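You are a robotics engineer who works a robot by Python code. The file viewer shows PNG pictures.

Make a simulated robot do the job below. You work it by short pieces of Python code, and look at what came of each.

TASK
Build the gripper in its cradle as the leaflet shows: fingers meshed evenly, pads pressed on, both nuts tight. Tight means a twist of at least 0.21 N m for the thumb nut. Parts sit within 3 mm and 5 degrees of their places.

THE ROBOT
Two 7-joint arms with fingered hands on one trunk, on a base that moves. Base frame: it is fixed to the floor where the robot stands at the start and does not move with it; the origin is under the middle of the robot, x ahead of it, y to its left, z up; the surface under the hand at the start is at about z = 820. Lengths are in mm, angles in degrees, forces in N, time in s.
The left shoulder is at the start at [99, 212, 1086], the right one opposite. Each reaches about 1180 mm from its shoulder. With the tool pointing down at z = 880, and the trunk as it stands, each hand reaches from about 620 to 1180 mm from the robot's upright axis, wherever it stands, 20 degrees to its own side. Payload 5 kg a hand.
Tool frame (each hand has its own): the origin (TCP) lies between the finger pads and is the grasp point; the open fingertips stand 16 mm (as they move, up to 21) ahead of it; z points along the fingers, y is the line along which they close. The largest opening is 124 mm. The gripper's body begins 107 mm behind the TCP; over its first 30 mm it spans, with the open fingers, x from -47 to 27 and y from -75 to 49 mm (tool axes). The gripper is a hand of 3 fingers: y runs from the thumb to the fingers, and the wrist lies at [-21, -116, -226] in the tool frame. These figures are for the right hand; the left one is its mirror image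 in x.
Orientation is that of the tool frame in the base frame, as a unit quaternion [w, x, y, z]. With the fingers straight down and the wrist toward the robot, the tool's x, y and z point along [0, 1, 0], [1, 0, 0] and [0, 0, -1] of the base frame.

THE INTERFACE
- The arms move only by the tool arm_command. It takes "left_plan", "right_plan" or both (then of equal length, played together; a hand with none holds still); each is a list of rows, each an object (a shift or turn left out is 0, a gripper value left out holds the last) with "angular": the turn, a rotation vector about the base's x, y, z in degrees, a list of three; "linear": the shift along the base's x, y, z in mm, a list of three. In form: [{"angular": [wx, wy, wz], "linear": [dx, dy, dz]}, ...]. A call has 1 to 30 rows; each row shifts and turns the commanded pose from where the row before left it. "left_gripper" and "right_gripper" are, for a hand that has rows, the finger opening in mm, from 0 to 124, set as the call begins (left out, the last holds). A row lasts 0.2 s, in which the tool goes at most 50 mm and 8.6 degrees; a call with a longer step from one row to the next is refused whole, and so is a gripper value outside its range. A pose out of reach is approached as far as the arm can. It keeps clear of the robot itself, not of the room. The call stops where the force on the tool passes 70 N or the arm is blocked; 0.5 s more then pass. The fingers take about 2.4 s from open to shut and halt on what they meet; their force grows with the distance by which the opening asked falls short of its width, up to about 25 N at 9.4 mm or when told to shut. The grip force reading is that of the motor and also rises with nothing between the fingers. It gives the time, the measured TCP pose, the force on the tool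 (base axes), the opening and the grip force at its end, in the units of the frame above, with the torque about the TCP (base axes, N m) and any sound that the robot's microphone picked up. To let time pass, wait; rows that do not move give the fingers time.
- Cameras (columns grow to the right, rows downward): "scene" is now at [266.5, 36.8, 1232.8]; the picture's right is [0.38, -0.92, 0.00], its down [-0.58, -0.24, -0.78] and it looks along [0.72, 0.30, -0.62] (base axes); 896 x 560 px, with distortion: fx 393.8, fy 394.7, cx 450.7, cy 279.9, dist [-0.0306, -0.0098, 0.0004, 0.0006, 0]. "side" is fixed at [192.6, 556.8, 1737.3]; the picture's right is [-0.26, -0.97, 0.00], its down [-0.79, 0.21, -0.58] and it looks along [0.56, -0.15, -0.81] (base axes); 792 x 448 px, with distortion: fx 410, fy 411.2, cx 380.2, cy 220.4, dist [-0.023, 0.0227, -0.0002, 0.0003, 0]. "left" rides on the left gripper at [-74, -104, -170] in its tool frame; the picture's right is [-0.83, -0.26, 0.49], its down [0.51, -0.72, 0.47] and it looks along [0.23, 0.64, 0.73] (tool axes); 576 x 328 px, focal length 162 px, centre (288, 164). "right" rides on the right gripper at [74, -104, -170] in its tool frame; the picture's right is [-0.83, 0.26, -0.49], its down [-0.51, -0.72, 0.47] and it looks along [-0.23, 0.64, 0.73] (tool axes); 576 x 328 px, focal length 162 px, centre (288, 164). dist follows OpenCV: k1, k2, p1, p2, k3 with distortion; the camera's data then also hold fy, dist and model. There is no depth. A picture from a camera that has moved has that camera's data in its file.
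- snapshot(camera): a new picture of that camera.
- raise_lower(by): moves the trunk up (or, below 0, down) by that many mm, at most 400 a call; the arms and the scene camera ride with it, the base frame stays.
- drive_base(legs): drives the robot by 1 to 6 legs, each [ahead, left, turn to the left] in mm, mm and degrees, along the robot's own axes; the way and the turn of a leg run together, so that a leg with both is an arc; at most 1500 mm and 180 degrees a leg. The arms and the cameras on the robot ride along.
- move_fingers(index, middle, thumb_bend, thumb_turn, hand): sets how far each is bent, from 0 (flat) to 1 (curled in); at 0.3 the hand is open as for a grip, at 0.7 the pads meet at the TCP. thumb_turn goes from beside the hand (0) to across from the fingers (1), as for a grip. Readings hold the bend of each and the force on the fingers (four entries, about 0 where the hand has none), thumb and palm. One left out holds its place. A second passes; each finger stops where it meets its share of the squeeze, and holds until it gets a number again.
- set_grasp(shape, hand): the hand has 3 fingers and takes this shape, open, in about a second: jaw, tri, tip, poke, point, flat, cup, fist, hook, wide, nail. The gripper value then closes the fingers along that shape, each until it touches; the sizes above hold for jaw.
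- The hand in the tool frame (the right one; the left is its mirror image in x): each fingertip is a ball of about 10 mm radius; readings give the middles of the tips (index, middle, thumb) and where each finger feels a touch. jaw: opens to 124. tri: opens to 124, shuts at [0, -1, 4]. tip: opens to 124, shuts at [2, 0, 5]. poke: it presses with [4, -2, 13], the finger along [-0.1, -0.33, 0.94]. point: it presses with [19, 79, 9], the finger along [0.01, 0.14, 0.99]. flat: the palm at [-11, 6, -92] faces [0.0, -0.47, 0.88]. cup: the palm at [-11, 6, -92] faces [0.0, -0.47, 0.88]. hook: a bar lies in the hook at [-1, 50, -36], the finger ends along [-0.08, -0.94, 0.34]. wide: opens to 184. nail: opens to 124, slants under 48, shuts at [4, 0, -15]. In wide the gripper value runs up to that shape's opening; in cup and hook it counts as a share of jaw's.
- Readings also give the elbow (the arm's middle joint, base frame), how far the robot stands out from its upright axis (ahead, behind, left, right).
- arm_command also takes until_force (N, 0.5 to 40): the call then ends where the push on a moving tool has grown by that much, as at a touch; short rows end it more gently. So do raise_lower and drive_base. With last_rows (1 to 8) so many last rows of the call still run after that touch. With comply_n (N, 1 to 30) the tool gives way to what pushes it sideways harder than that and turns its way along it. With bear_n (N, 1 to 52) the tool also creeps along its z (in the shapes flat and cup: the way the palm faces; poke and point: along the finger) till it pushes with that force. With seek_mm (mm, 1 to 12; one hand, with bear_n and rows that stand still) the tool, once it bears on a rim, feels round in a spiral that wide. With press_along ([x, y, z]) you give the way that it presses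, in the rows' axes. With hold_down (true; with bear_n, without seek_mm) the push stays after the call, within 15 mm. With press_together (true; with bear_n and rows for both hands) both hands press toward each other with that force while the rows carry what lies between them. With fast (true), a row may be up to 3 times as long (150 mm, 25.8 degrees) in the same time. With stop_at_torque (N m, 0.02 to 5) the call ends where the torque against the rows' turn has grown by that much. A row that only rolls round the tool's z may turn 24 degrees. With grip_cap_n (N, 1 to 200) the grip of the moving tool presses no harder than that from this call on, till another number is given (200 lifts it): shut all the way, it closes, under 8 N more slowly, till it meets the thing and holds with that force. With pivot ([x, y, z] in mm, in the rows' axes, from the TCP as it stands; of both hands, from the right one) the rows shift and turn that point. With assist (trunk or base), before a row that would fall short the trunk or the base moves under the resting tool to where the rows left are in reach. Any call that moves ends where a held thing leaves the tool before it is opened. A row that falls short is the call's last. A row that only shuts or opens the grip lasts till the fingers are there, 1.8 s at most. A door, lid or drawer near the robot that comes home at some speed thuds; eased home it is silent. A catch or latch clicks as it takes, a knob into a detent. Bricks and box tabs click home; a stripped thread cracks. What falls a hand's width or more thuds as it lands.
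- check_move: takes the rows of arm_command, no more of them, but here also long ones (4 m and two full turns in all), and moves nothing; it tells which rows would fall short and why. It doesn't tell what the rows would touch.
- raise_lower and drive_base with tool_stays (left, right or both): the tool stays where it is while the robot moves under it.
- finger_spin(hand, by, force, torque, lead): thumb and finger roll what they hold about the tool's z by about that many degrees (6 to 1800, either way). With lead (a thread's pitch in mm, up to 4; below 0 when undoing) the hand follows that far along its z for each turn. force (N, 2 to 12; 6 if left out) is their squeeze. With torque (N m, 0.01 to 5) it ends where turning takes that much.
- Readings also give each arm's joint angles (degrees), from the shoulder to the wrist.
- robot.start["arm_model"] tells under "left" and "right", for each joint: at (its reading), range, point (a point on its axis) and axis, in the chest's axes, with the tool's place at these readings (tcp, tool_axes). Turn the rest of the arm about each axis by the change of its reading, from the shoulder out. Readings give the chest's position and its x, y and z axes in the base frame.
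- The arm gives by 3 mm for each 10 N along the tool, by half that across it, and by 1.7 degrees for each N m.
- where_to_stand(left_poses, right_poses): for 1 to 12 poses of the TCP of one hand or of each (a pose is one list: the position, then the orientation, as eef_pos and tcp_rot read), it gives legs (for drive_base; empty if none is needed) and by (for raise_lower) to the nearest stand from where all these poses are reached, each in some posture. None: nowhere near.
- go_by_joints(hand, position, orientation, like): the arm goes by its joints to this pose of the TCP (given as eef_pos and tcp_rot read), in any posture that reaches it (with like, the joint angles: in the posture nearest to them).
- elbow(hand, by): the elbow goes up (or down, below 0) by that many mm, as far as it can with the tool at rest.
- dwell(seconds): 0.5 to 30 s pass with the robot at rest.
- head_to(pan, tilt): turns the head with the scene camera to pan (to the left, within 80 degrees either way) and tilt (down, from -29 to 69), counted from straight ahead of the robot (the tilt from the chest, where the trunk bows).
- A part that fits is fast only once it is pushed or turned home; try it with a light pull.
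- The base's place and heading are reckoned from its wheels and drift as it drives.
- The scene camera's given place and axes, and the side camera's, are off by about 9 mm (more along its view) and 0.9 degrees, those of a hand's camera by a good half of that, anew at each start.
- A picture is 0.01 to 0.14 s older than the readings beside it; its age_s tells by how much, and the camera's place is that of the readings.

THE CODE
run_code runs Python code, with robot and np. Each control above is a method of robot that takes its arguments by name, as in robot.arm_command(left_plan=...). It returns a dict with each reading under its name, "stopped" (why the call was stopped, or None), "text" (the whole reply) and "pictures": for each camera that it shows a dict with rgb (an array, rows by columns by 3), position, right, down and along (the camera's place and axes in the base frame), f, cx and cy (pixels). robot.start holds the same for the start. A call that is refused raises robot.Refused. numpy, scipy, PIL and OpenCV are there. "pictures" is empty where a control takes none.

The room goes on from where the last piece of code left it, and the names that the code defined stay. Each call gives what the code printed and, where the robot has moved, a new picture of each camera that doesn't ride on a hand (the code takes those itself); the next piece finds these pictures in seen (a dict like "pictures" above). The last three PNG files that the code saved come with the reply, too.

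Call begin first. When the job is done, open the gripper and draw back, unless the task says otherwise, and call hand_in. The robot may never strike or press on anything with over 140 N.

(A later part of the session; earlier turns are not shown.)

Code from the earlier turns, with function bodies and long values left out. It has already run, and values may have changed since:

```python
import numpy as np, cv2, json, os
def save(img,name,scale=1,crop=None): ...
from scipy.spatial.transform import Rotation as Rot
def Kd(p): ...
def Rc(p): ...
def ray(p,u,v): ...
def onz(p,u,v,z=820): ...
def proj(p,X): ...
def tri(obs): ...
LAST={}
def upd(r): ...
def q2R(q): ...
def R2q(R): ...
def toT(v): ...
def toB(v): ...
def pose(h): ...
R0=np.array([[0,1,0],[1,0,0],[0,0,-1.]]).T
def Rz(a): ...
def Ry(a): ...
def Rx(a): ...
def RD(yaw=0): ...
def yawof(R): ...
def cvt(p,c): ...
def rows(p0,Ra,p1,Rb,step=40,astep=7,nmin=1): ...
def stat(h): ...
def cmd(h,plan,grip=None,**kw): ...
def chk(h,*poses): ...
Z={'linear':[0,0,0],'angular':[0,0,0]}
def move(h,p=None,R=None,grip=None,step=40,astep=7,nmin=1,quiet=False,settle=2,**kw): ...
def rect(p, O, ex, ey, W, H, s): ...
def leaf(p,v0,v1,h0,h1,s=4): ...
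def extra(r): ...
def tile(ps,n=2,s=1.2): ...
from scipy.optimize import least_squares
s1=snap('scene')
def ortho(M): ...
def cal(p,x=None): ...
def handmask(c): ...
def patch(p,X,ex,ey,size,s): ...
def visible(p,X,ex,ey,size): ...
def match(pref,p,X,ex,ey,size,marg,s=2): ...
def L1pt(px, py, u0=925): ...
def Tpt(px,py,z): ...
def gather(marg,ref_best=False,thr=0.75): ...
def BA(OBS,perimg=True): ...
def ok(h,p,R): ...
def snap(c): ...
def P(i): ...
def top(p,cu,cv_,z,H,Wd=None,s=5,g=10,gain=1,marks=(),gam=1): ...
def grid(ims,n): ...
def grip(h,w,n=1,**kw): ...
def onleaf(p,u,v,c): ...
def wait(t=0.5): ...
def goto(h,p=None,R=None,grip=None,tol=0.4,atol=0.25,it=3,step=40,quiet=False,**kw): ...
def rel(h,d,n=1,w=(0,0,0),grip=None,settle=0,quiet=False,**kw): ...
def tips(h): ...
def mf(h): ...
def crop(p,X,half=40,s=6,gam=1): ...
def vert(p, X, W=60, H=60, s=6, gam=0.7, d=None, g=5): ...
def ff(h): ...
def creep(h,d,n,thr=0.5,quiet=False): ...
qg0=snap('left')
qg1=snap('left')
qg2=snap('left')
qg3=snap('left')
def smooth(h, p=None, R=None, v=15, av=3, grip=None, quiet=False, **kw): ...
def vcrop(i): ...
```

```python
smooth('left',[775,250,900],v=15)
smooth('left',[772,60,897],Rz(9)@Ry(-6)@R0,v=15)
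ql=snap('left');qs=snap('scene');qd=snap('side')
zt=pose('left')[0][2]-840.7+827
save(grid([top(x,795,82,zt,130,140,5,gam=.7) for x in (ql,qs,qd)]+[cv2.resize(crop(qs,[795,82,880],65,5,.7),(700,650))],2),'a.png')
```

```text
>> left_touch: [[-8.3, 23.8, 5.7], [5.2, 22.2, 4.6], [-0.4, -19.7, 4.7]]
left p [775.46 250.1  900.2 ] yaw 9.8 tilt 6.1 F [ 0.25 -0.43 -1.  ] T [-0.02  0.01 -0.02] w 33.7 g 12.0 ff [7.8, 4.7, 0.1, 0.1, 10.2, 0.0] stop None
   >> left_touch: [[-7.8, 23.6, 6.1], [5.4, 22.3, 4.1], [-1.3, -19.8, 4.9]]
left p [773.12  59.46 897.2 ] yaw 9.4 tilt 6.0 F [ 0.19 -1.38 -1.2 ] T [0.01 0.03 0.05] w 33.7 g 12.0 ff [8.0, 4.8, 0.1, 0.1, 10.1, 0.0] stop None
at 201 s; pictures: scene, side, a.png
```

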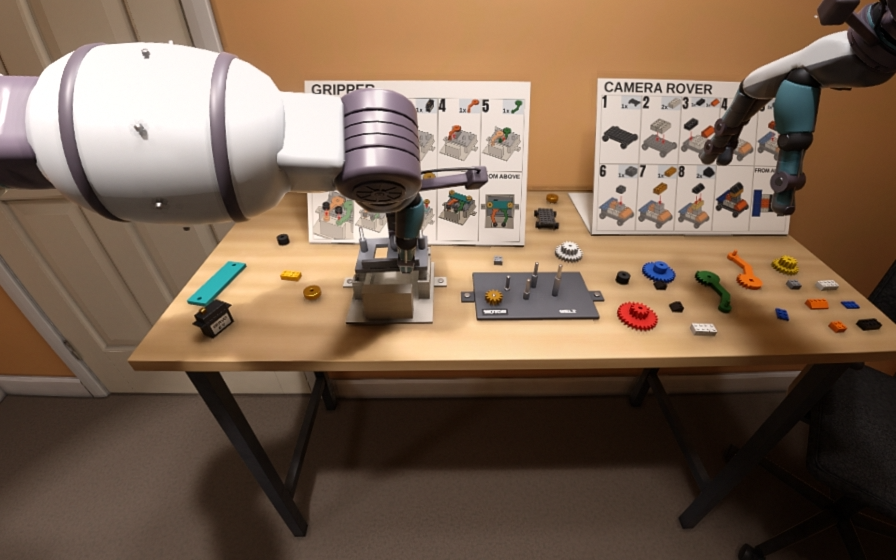

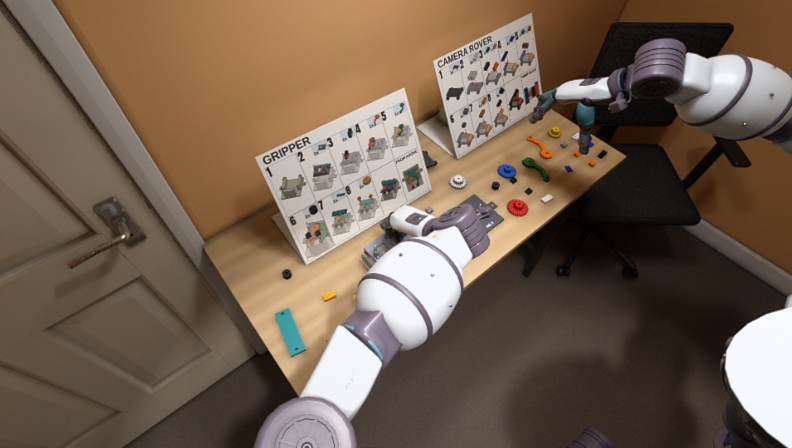

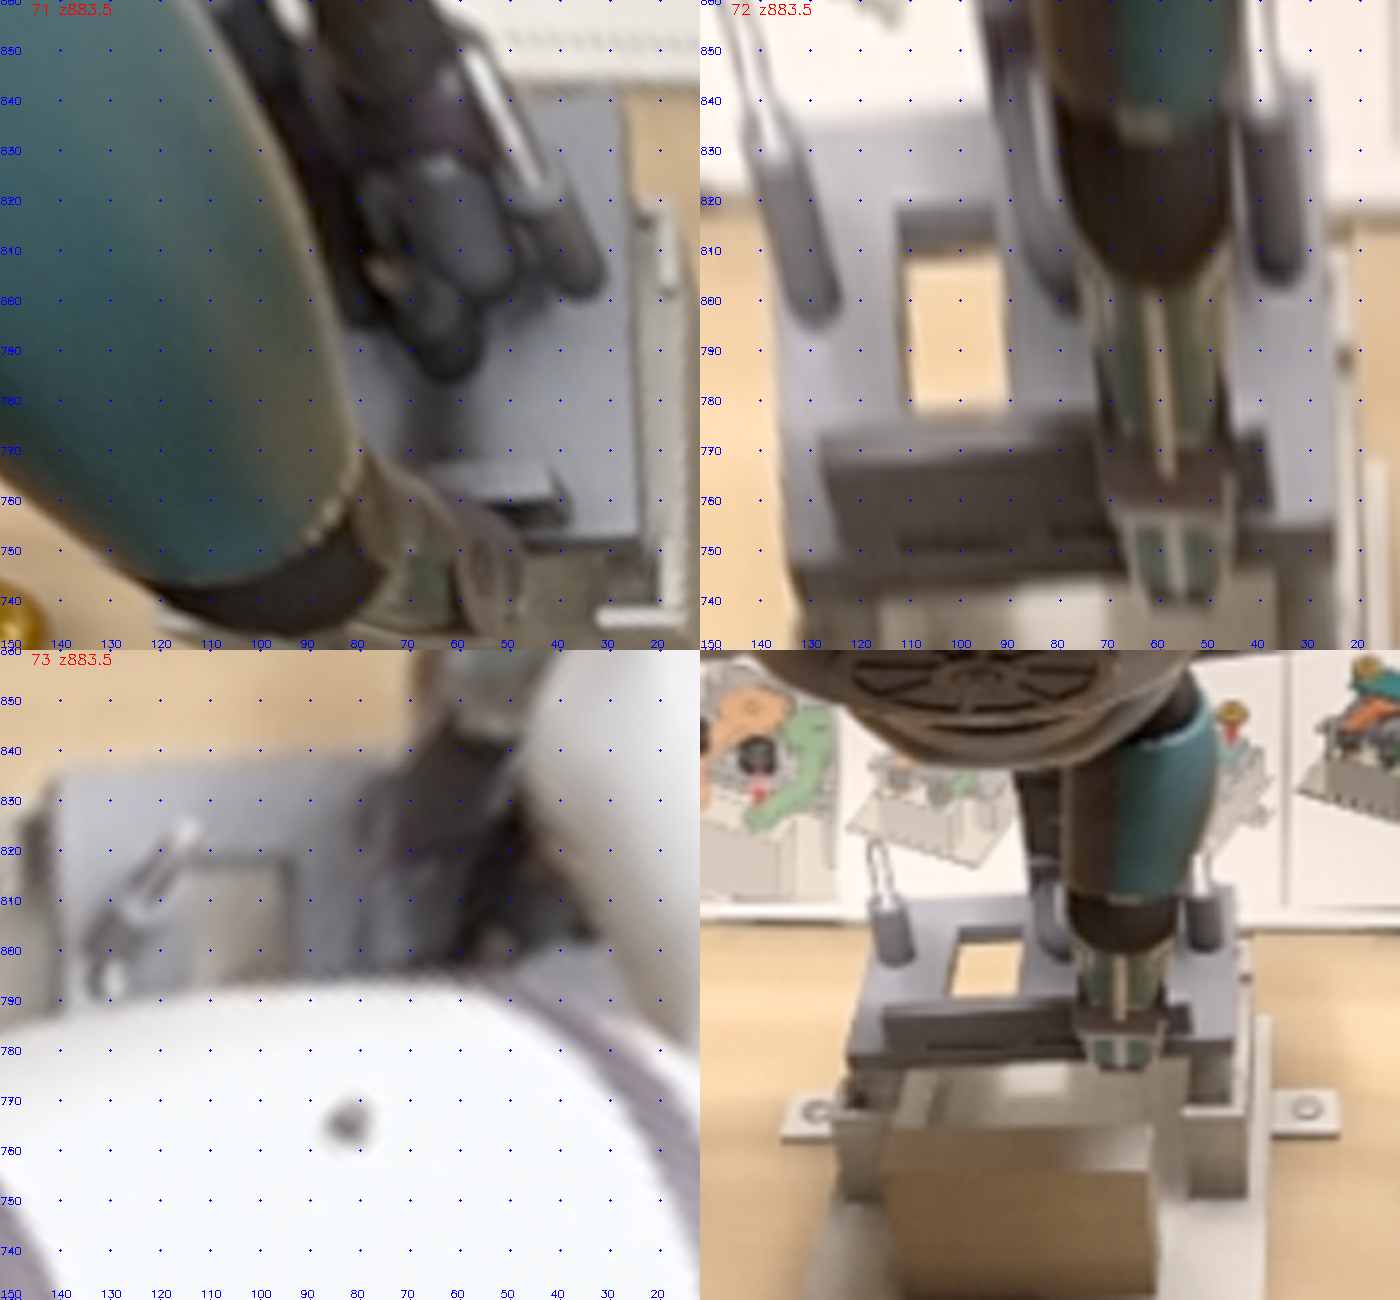

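```python
def fitpose(obs,x0,w=None,prior=None):
    # obs: (pic, model pt, (u,v), zplane)
    def res(x):
        R=Rot.from_rotvec(np.radians(x[3:])).as_matrix();r=[]
        for p,m,uv,z in obs:
            X=x[:3]+R@np.array(m,float);o=p['position'];Y=o+(X-o)*(z-o[2])/(X[2]-o[2])
            r+=list(Y[:2]-uv)
        if prior is not None: r+=list((x-np.array(x0))/np.array(prior))
        return np.array(r)
    s=least_squares(res,np.array(x0,float),loss='soft_l1')
    print('fit',s.x,'res',np.round(res(s.x),1));return s.x
PL=dict(FL=(-45,56,0),FR=(-45,-56,0),BL=(45,56,0),BR=(45,-56,0),WBL=(25,30.3,0),WBR=(25,9.7,0),PL=(8.5,47,0),PR=(8.5,-47,0))
z=zt
x=fitpose([(ql,PL['FR'],(752.5,24.5),z),(ql,PL['BR'],(842,27.5),z),(ql,PL['PR'],(805.5,36),z),
(qs,PL['FL'],(748,133.5),z),(qs,PL['FR'],(755,25),z),(qs,PL['BR'],(845,30),z),(qs,PL['WBL'],(818,112.5),z),(qs,PL['PL'],(799.5,129),z),(qs,PL['PR'],(808,36),z),
(qd,PL['BL'],(836,140.5),z),(qd,PL['WBL'],(817.5,114),z),(qd,PL['WBR'],(818.5,93.5),z)],[795,82,883,0,0,0])
```

```text
fit [794.05  82.03 884.32  -1.29   0.69   2.54] res [ 0.5  0.4  1.1  1.1  0.6  0.1 -1.2  2.5  0.2 -0.7 -1.1 -1.8 -0.6  0.8  0.5  0.2 -0.7 -0.3 -0.  -0.2  0.1 -0.5  0.2 -0.8]
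at 201 s; pictures: none, as the robot has not moved
```

```python
def objmove(h,xc,xt):
    # move the hand so the object goes from pose xc to xt (pos, rotvec deg)
    p,R=pose(h);Rc_=Rot.from_rotvec(np.radians(xc[3:])).as_matrix();Rt=Rot.from_rotvec(np.radians(xt[3:])).as_matrix()
    D=Rt@Rc_.T
    return np.array(xt[:3])+D@(p-np.array(xc[:3])),D@R
p,R=objmove('left',x,[794.8,82.6,871.5,0,0,0.7])
goto('left',p,R,step=4,it=2)
ql=snap('left');qs=snap('scene');qd=snap('side')
zt=871.5
def outline(c,yaw,hx=45,hy=56): return [tuple(np.array(c)+(Rz(yaw)@[a*hx,b*hy,0])[:2]) for a in(-1,1) for b in(-1,1)]
mk=outline([794.8,82.6],.7)
save(grid([top(x,795,82,zt,130,140,5,gam=.7,marks=mk) for x in (ql,qs,qd)]+[cv2.resize(crop(qs,[795,82,870],60,5,.7),(700,650))],2),'a.png')
```

```text
>> left_touch: [[-8.1, 23.4, 6.1], [5.6, 22.3, 4.1], [-1.7, -20.1, 4.7]]
   >> left_touch: [[-7.7, 24.3, 6.5], [5.4, 22.2, 4.1], [-1.2, -20.2, 5.0]]
left p [772.23  59.94 884.4 ] yaw 7.5 tilt 6.8 F [-0.46  0.19 -1.5 ] T [0.   0.   0.01] w 33.7 g 12.0 ff [7.9, 5.2, 0.0, 0.0, 10.1, 0.0] stop None
at 203 s; pictures: scene, side, a.png
```

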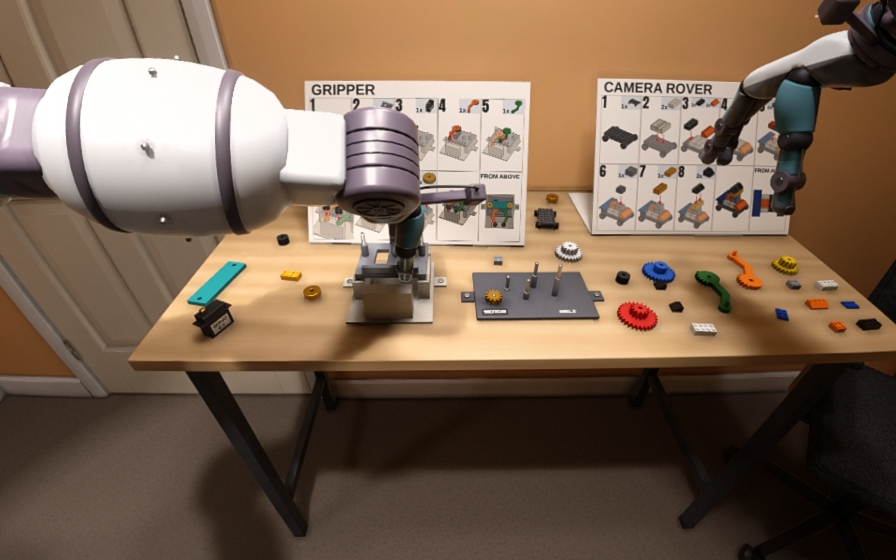

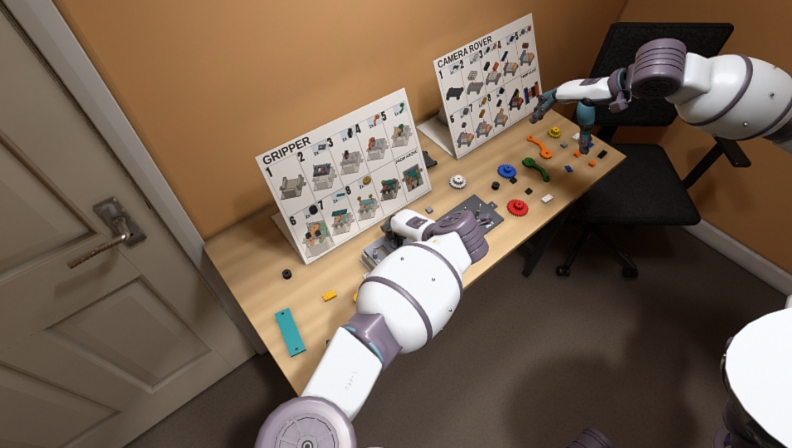

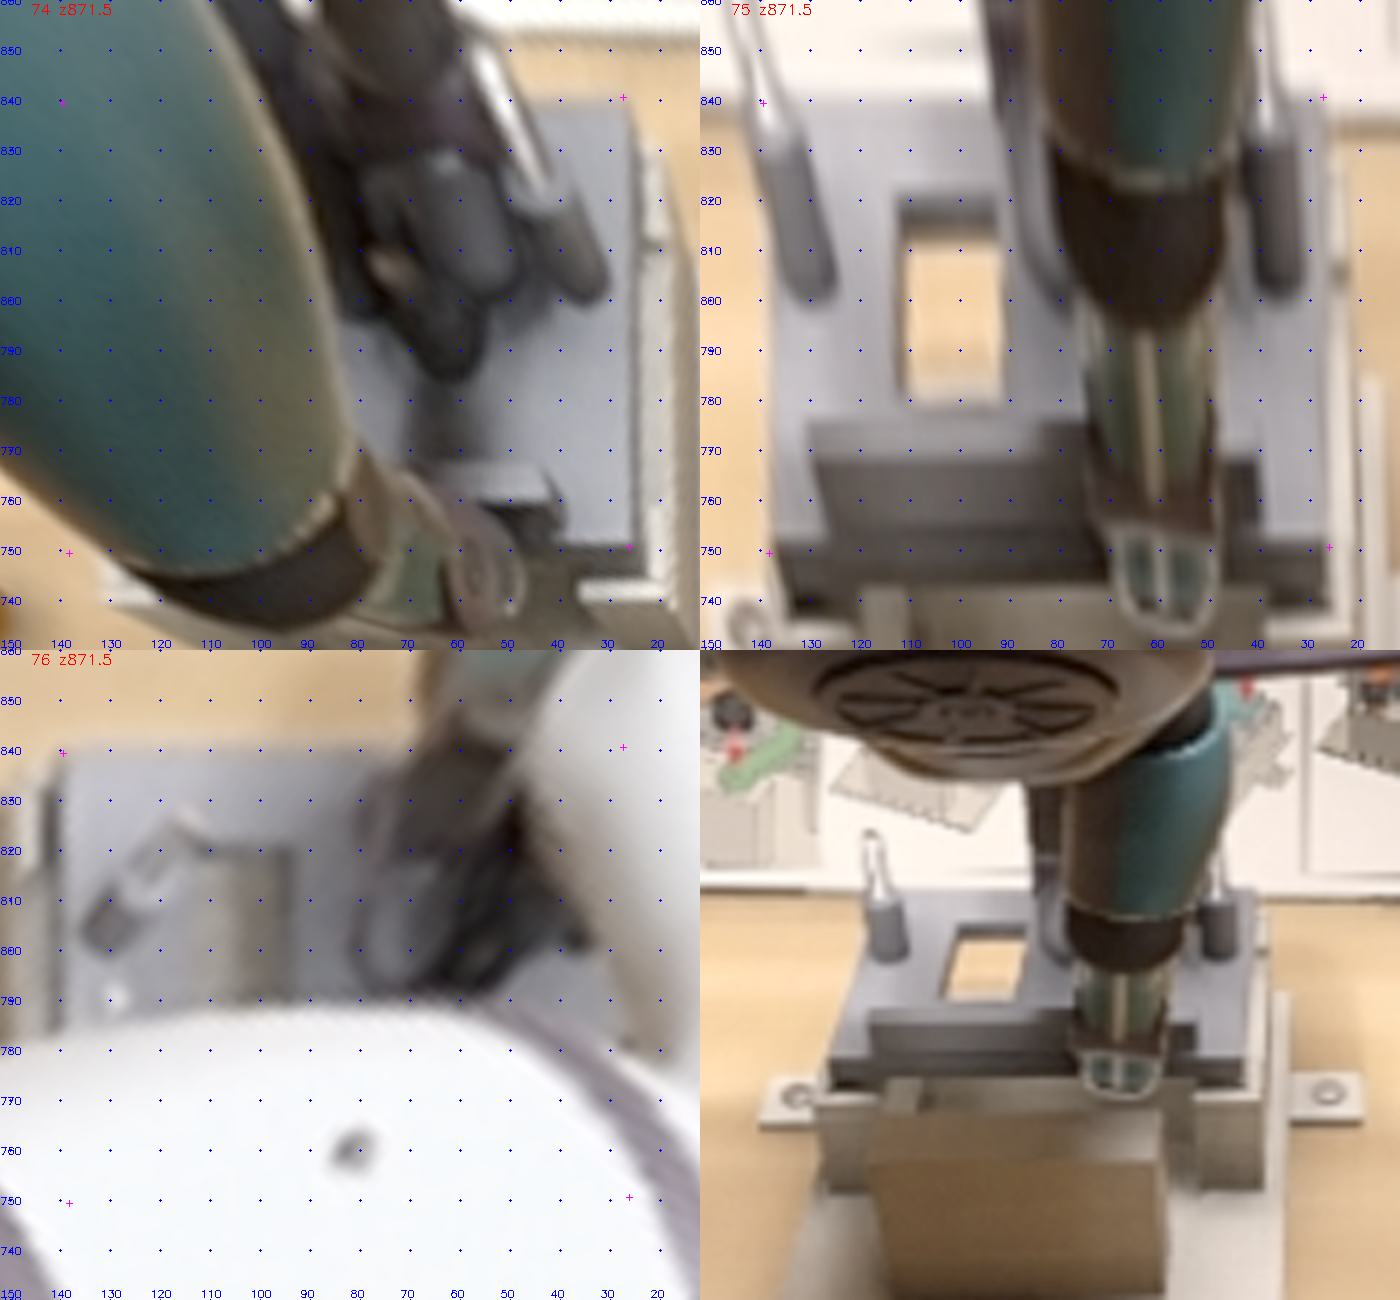

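```python
rel('left',[-0.6,0,0],w=[0,0,0.3],settle=2)
r=rel('left',[0,0,-12],n=15,until_force=4)
wait(.5);stat('left');print(mf('left'))
ql=snap('left');qs=snap('scene');qd=snap('side')
zt=863.5
save(grid([top(x,795,82,zt,130,140,5,gam=.7,marks=mk) for x in (ql,qs,qd)]+[cv2.resize(crop(qs,[795,82,870],60,5,.7),(700,650))],2),'a.png')
```

```text
>> left_touch: [[-7.4, 24.8, 6.2], [6.2, 22.4, 3.7], [-1.3, -19.9, 5.3]]
left p [772.14  59.98 884.4 ] yaw 7.5 tilt 6.8 F [ 0.89  0.06 -0.8 ] T [ 0.01 -0.    0.  ] w 34.3 g 12.2 ff [8.0, 5.0, 0.0, 0.0, 10.4, 0.1] stop None
   >> left_touch: [[-10.0, 23.5, 7.0], [6.0, 22.4, 4.2], [-1.1, -19.9, 3.5]]
   >> stopped in row 10 (left hand): the force on the tool changed by as much as was asked; the commanded pose now lies on the row's line, as far along as the tool got
left p [773.25  60.81 880.7 ] yaw 7.7 tilt 7.8 F [0.06 0.41 0.  ] T [-0.04 -0.07  0.02] w 34.3 g 12.1 ff [9.6, 5.2, 0.0, 0.0, 10.2, 0.0] stop stopped in row 10 (left hand): the force on the tool changed by as much as was asked; the commanded pose now lies on the row's line, as far along as the tool got
   >> left_touch: [[-9.7, 23.1, 7.9], [5.4, 22.3, 4.7], [-0.7, -19.7, 4.2]]
left p [773.25  60.81 881.1 ] yaw 7.6 tilt 7.3 F [ 0.78 -0.22  0.9 ] T [-0.   -0.09  0.06] w 34.3 g 11.6 ff [10.0, 5.1, 0.0, 0.0, 9.9, 0.1] stop None
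[0.52 0.22 0.34]
at 207 s; pictures: scene, side, a.png
```

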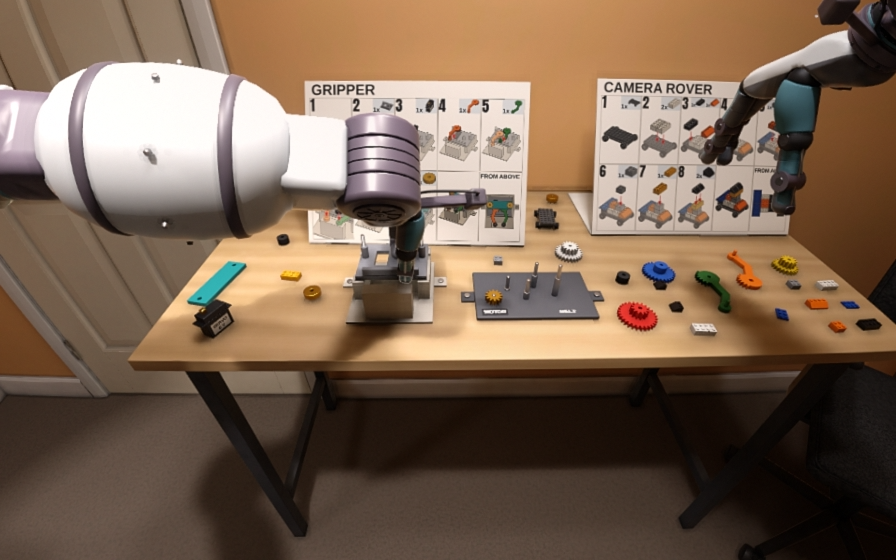

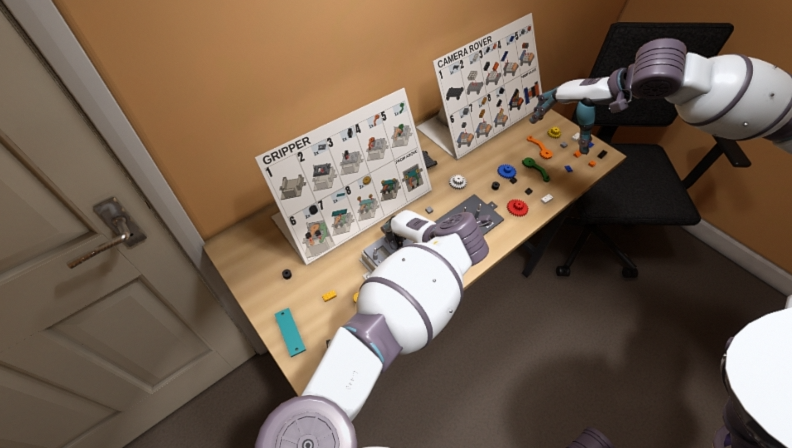

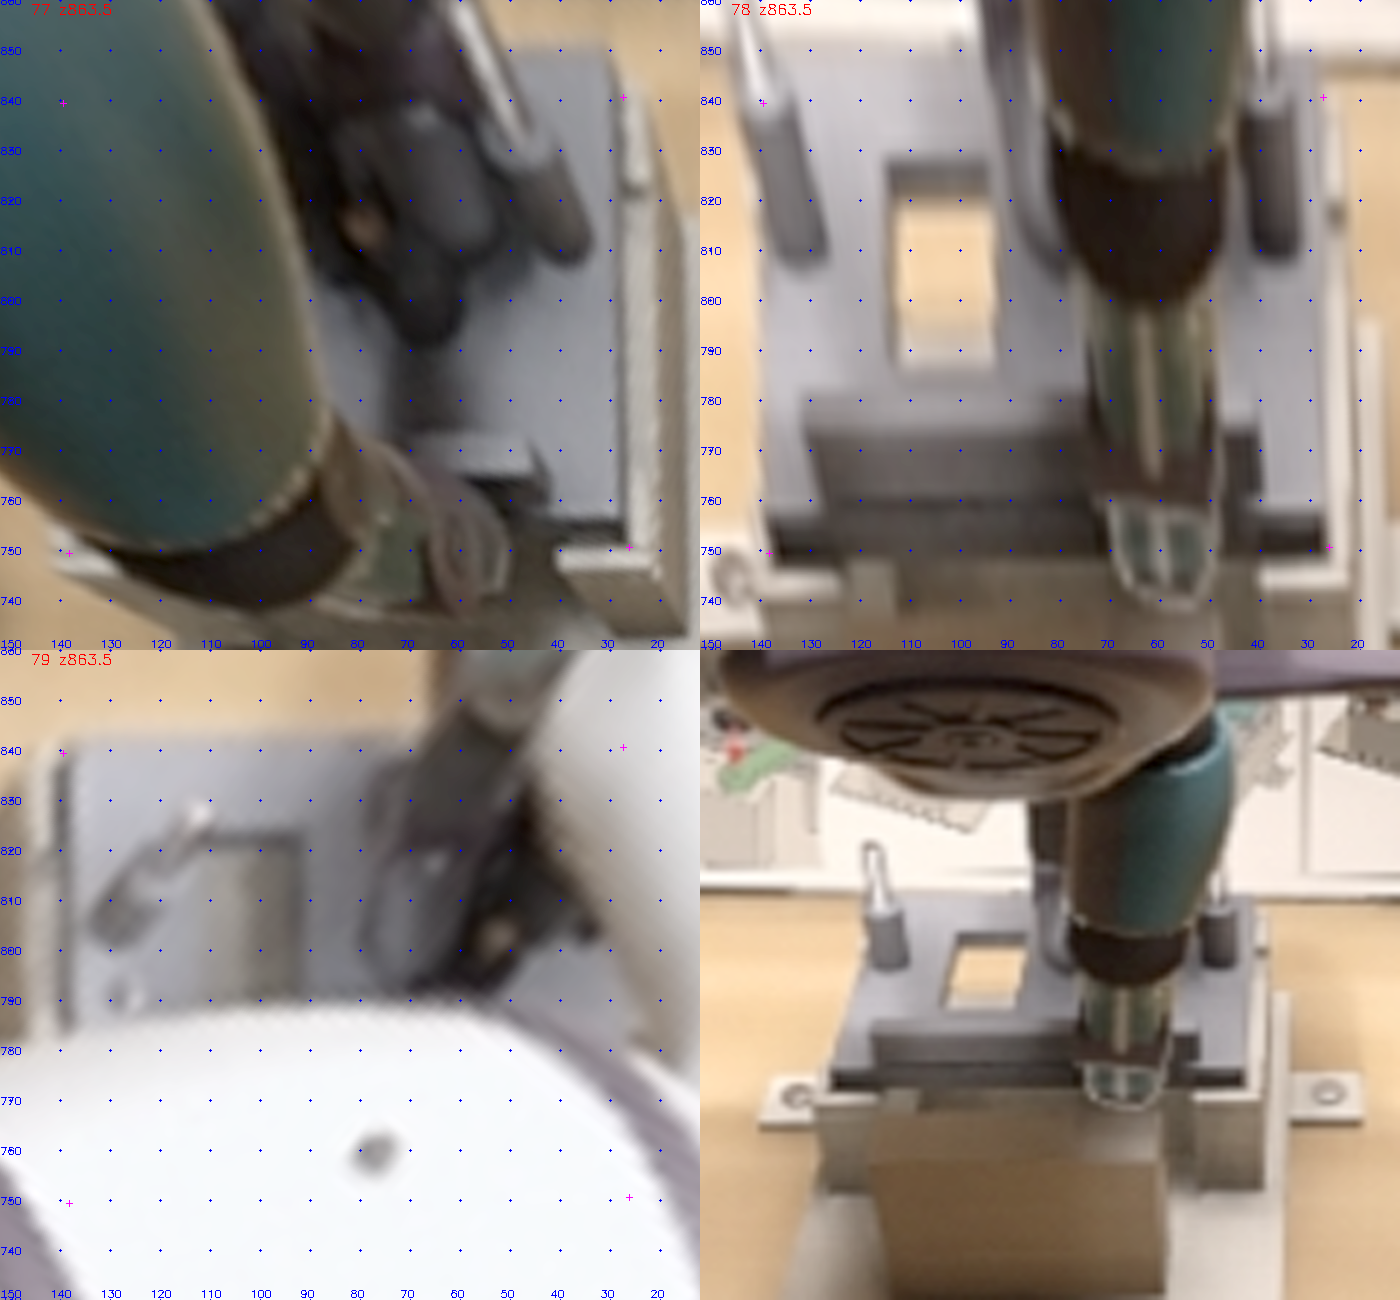

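```python
def mT(h): return toT(LAST[h+'_ft_torque'])
rel('left',[-2.2,0,0.5],n=3,settle=3);print(mf('left'))
r=rel('left',[0,0,-8],n=12,until_force=4)
wait(.5);stat('left');print(mf('left'))
ql=snap('left');qs=snap('scene');qd=snap('side')
zt=863.5
save(grid([top(x,795,82,zt,130,140,5,gam=.7,marks=mk) for x in (ql,qs,qd)]+[cv2.resize(crop(qs,[795,82,870],60,5,.7),(700,650))],2),'a.png')
```

```text
>> left_touch: [[-8.5, 23.6, 6.1], [6.6, 22.1, 4.0], [-1.0, -19.9, 4.6]]
left p [770.33  59.54 881.1 ] yaw 7.6 tilt 7.3 F [ 0.22 -0.52  0.6 ] T [-0.08 -0.08 -0.01] w 34.3 g 12.2 ff [9.5, 5.0, 0.1, 0.1, 10.0, 0.1] stop None
[ 0.18 -0.01  0.04]
   >> left_touch: [[-8.1, 24.1, 6.4], [6.3, 22.2, 3.8], [0.1, -20.2, 3.9]]
   >> stopped in row 8 (left hand): the force on the tool changed by as much as was asked; the commanded pose now lies on the row's line, as far along as the tool got
left p [769.21  60.22 877.7 ] yaw 7.7 tilt 7.2 F [-0.02  0.22 -0.8 ] T [-0.02  0.05  0.  ] w 34.3 g 12.0 ff [8.4, 5.6, 0.1, 0.0, 10.3, 0.1] stop stopped in row 8 (left hand): the force on the tool changed by as much as was asked; the commanded pose now lies on the row's line, as far along as the tool got
   >> left_touch: [[-7.6, 23.7, 6.4], [6.1, 21.6, 4.5], [-1.1, -19.9, 4.0]]
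left p [769.02  61.06 880.9 ] yaw 7.6 tilt 7.0 F [ 0.25 -0.43 -0.5 ] T [ 0.    0.01 -0.01] w 34.3 g 11.9 ff [8.5, 5.4, 0.0, 0.1, 10.2, 0.0] stop None
[ 0.1   0.14 -0.67]
at 211 s; pictures: scene, side, a.png
```

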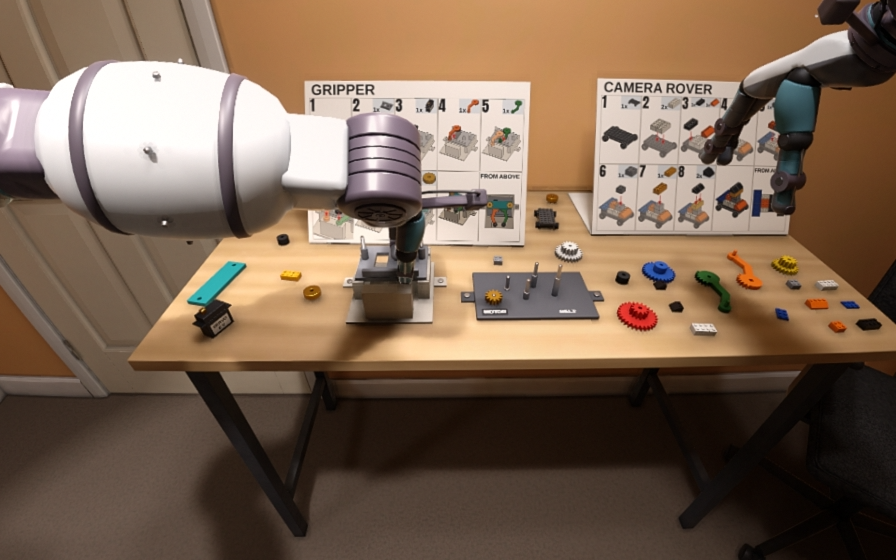

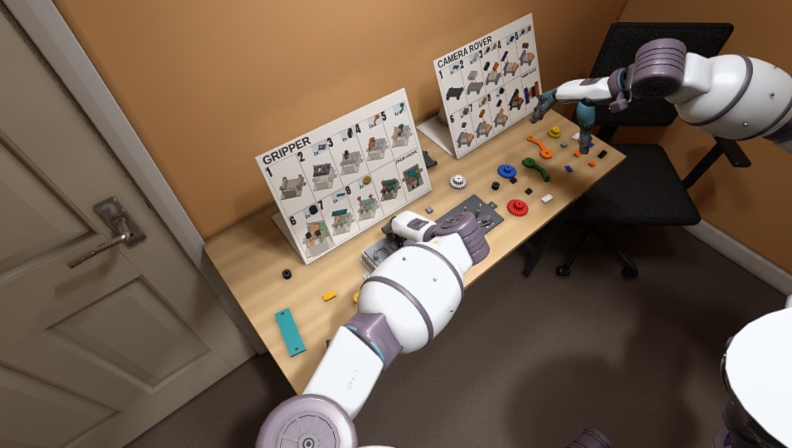

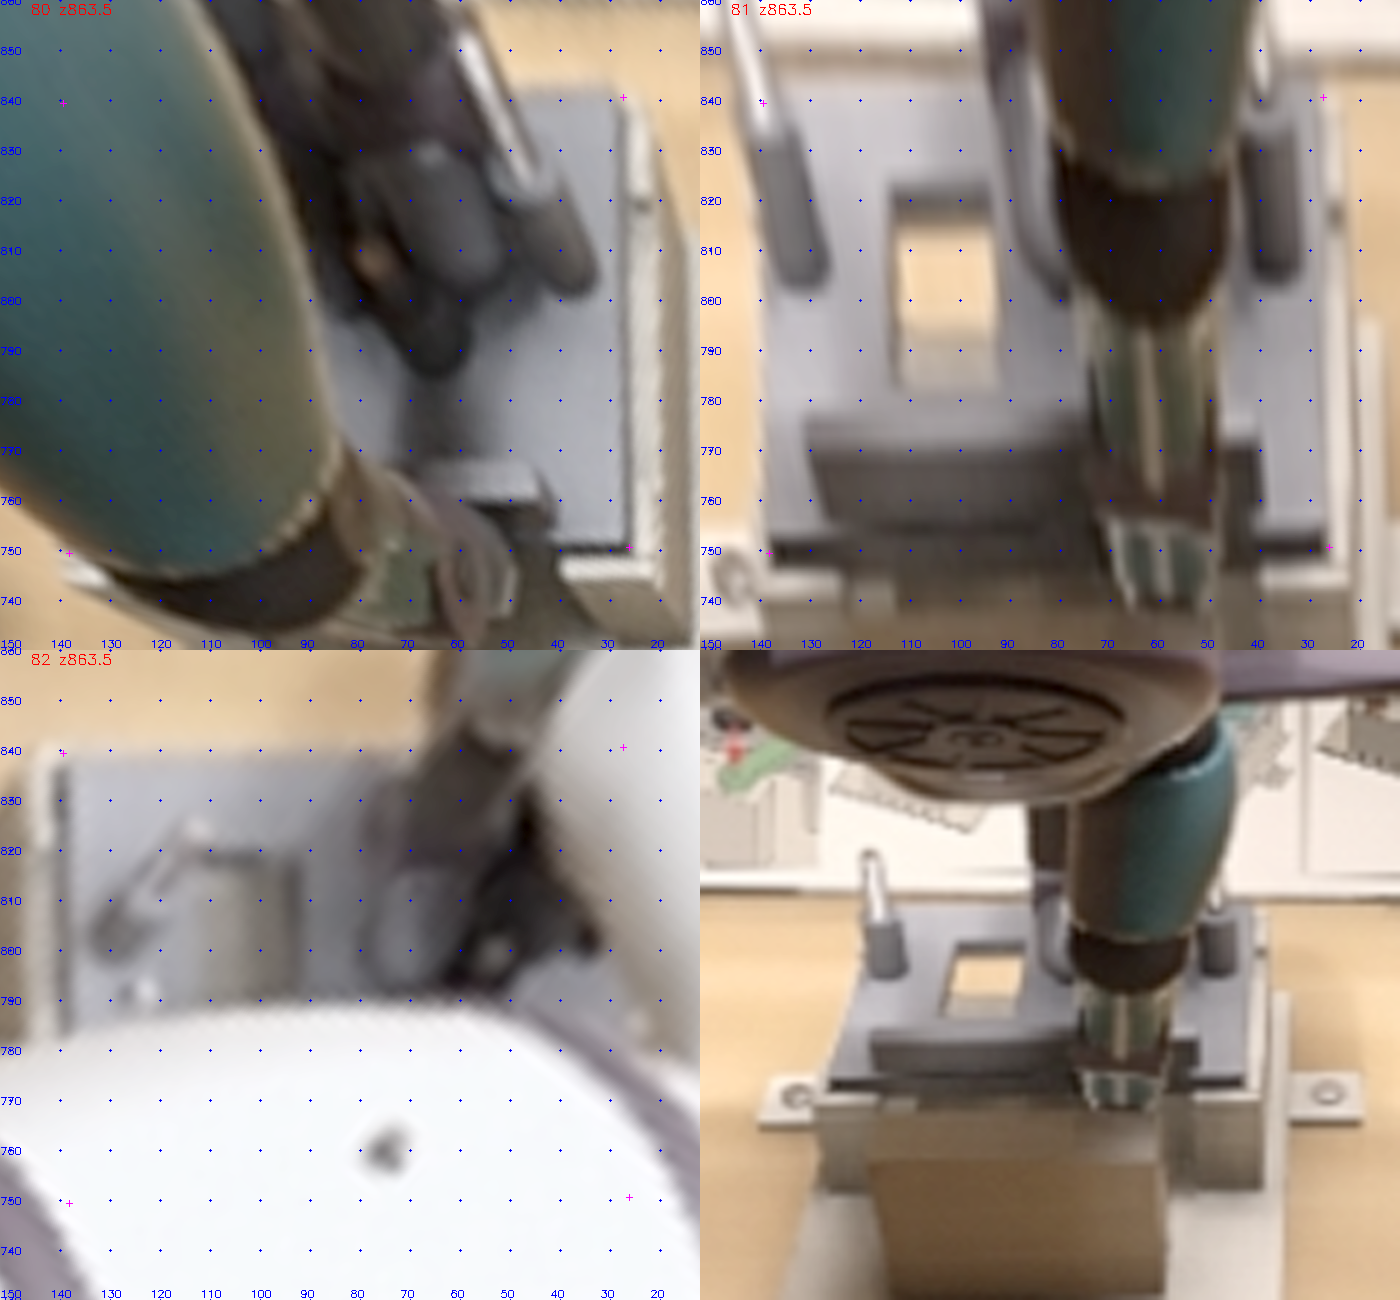

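```python
rel('left',[1.0,-0.5,0],n=2,settle=3)
for i in range(7):
    rel('left',[0,0,-1],n=1,settle=3,quiet=True);print(pose('left')[0],mf('left'),mT('left'))
    if mf('left')[2]>3: break
ql=snap('left');qs=snap('scene');qd=snap('side')
save(grid([top(x,795,82,zt,130,140,5,gam=.7,marks=mk) for x in (ql,qs,qd)]+[cv2.resize(crop(qs,[795,82,870],60,5,.7),(700,650))],2),'a.png')
```

```text
>> left_touch: [[-7.9, 22.9, 6.3], [5.4, 22.3, 4.5], [-1.1, -19.7, 3.6]]
left p [770.66  60.05 879.4 ] yaw 7.6 tilt 7.1 F [-0.98 -0.02 -0.2 ] T [-0.04  0.05 -0.03] w 34.3 g 11.8 ff [8.3, 5.2, 0.0, 0.1, 10.9, 0.0] stop None
   >> left_touch: [[-8.2, 23.6, 6.1], [6.2, 22.3, 4.4], [-1.4, -20.2, 4.4]]
[770.63  59.74 879.4 ] [-0.53  1.75 -0.41] [-0.02  0.03  0.03]
   >> left_touch: [[-7.8, 23.4, 4.7], [5.6, 22.2, 3.4], [-0.3, -20.0, 3.9]]
[771.66  60.39 878.1 ] [-0.35  0.79 -1.11] [0.01 0.03 0.  ]
   >> left_touch: [[-7.3, 23.1, 5.2], [5.4, 21.8, 3.9], [-0.7, -20.0, 3.6]]
[770.17  59.93 877.3 ] [-0.16  0.52  0.36] [-0.02  0.06  0.  ]
   >> left_touch: [[-9.4, 23.6, 6.0], [5.5, 22.2, 4.4], [-0.5, -19.9, 4.1]]
[770.34  60.07 877.  ] [0.5  0.44 1.3 ] [-0.05 -0.02 -0.02]
   >> left_touch: [[-10.3, 24.3, 7.8], [6.1, 21.7, 3.9], [-0.3, -19.8, 4.4]]
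[770.39  59.94 876.8 ] [0.46 2.04 4.45] [-0.07 -0.06  0.01]
at 216 s; pictures: scene, side, a.png
```

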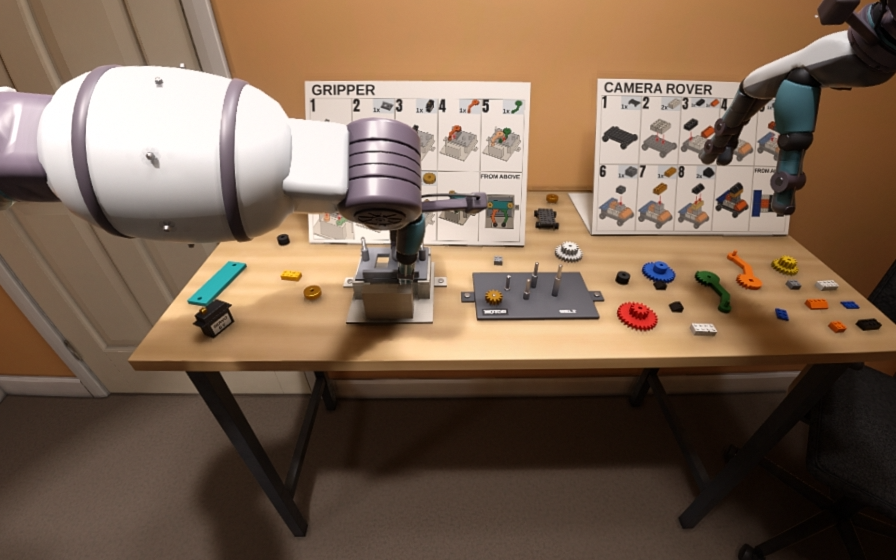

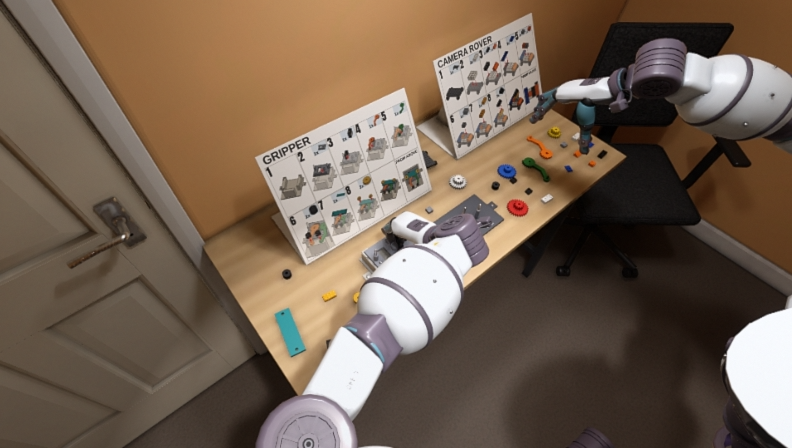

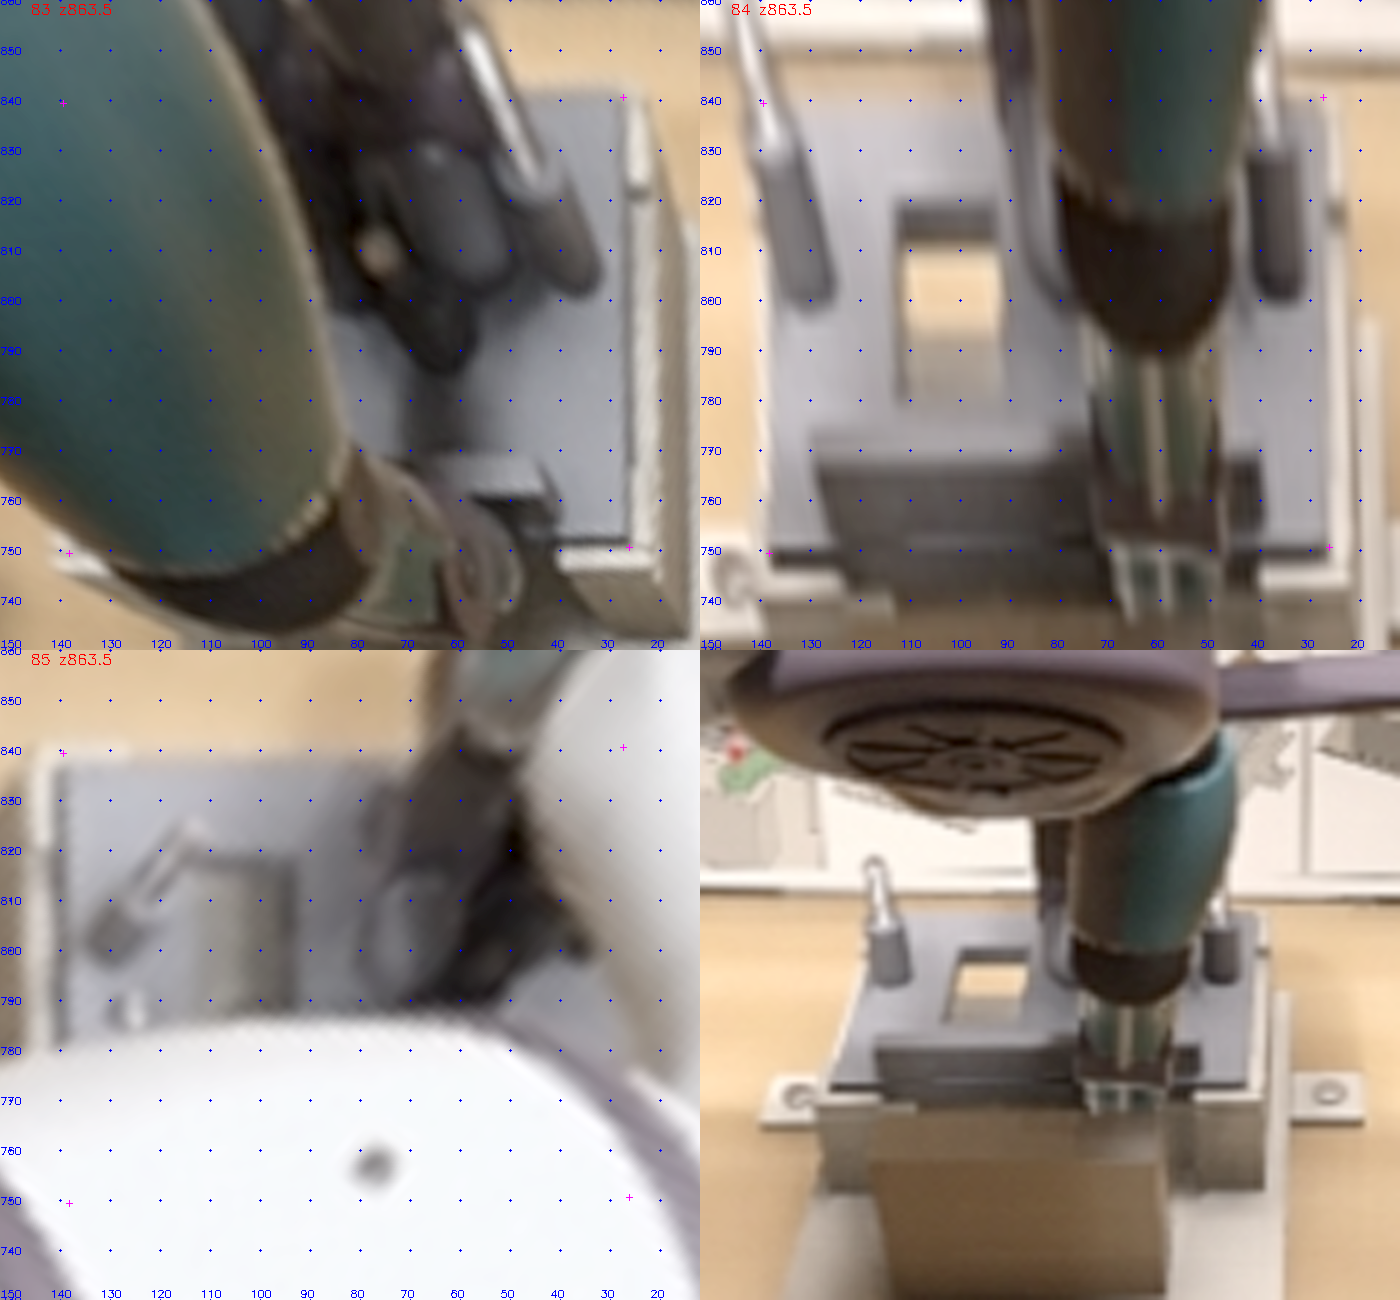

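```python
rel('left',[0,0,1.2],settle=2)
grip('left',42,3);stat('left')
grip('left',48,3);stat('left')
smooth('left',pose('left')[0]+[0,0,60],v=10)
A=[]
for p,R in [([800,190,935],RD(15)),([800,170,930],RD(45)),([770,260,930],RD(0)),([760,440,905],RD(10)),([730,400,915],RD(40))]:
    if ok('left',p,R): goto('left',p,R,it=1);A.append(snap('left'))
qs=snap('scene');qd=snap('side')
save(grid([top(x,795,82,863.5,130,140,5,gam=.9,marks=mk) for x in (A[0],A[1],qs,qd)],2),'a.png')
save(grid([top(x,690,345,z,90,80,5,gam=.7) for z in(855,820) for x in (A[3],A[4],qd)],3),'b.png')
```

```text
>> left_touch: [[-9.0, 24.4, 6.3], [6.3, 21.9, 4.3], [-0.3, -20.0, 3.7]]
left p [770.39  59.94 876.9 ] yaw 7.6 tilt 7.1 F [0.88 0.82 2.3 ] T [-0.04  0.01 -0.01] w 35.7 g 11.9 ff [11.9, 8.8, 0.1, 0.0, 10.2, 0.1] stop None
   >> left_touch: [[-14.1, 29.3, 13.9], [5.7, 24.4, 4.3], -]
left p [771.34  58.58 876.7 ] yaw 7.5 tilt 7.2 F [-0.04 -0.09  1.3 ] T [-0.02 -0.06 -0.02] w 42.4 g 0.1 ff [2.1, 0.9, 0.0, 0.0, 0.0, 0.0] stop None
   >> left_touch: [-, -, [0.7, -49.5, -6.4]]
left p [771.21  59.82 876.5 ] yaw 7.5 tilt 6.9 F [3.06 1.11 1.1 ] T [ 0.01  0.05 -0.04] w 48.2 g 0.1 ff [0.2, 0.1, 0.0, 0.0, 2.5, 0.1] stop None
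left p [771.79  59.91 935.5 ] yaw 7.6 tilt 7.1 F [0.08 0.18 0.4 ] T [-0.03  0.   -0.03] w 49.1 g 0.0 ff [0.0, 0.0, 0.1, 0.0, 0.1, 0.0] stop None
left p [798.57 189.57 935.7 ] yaw 14.8 tilt 0.1 F [ 0.52 -0.32  0.2 ] T [ 0.02  0.01 -0.01] w 49.1 g 0.1 ff [0.0, 0.0, 0.0, 0.0, 0.1, 0.0] stop None
left p [800.87 169.33 930.1 ] yaw 45.0 tilt 0.2 F [-0.26 -0.11  0.  ] T [-0.02  0.04 -0.03] w 49.1 g 0.0 ff [0.0, 0.0, 0.0, 0.0, 0.0, 0.0] stop None
left p [770.1  260.13 930.2 ] yaw 0.2 tilt 0.3 F [-0.66 -0.81 -0.6 ] T [-0.03 -0.03  0.  ] w 49.1 g 0.1 ff [0.0, 0.1, 0.0, 0.1, 0.0, 0.0] stop None
left p [761.47 438.98 905.5 ] yaw 9.9 tilt 0.1 F [ 0.22 -0.52  0.8 ] T [ 0.04 -0.02  0.01] w 49.1 g 0.1 ff [0.0, 0.0, 0.1, 0.1, 0.0, 0.1] stop None
left p [728.52 402.76 914.5 ] yaw 40.0 tilt 0.1 F [-0.22 -0.02 -0.5 ] T [0.01 0.02 0.01] w 49.1 g 0.0 ff [0.0, 0.0, 0.1, 0.0, 0.0, 0.0] stop None
at 232 s; pictures: scene, side, a.png, b.png
```

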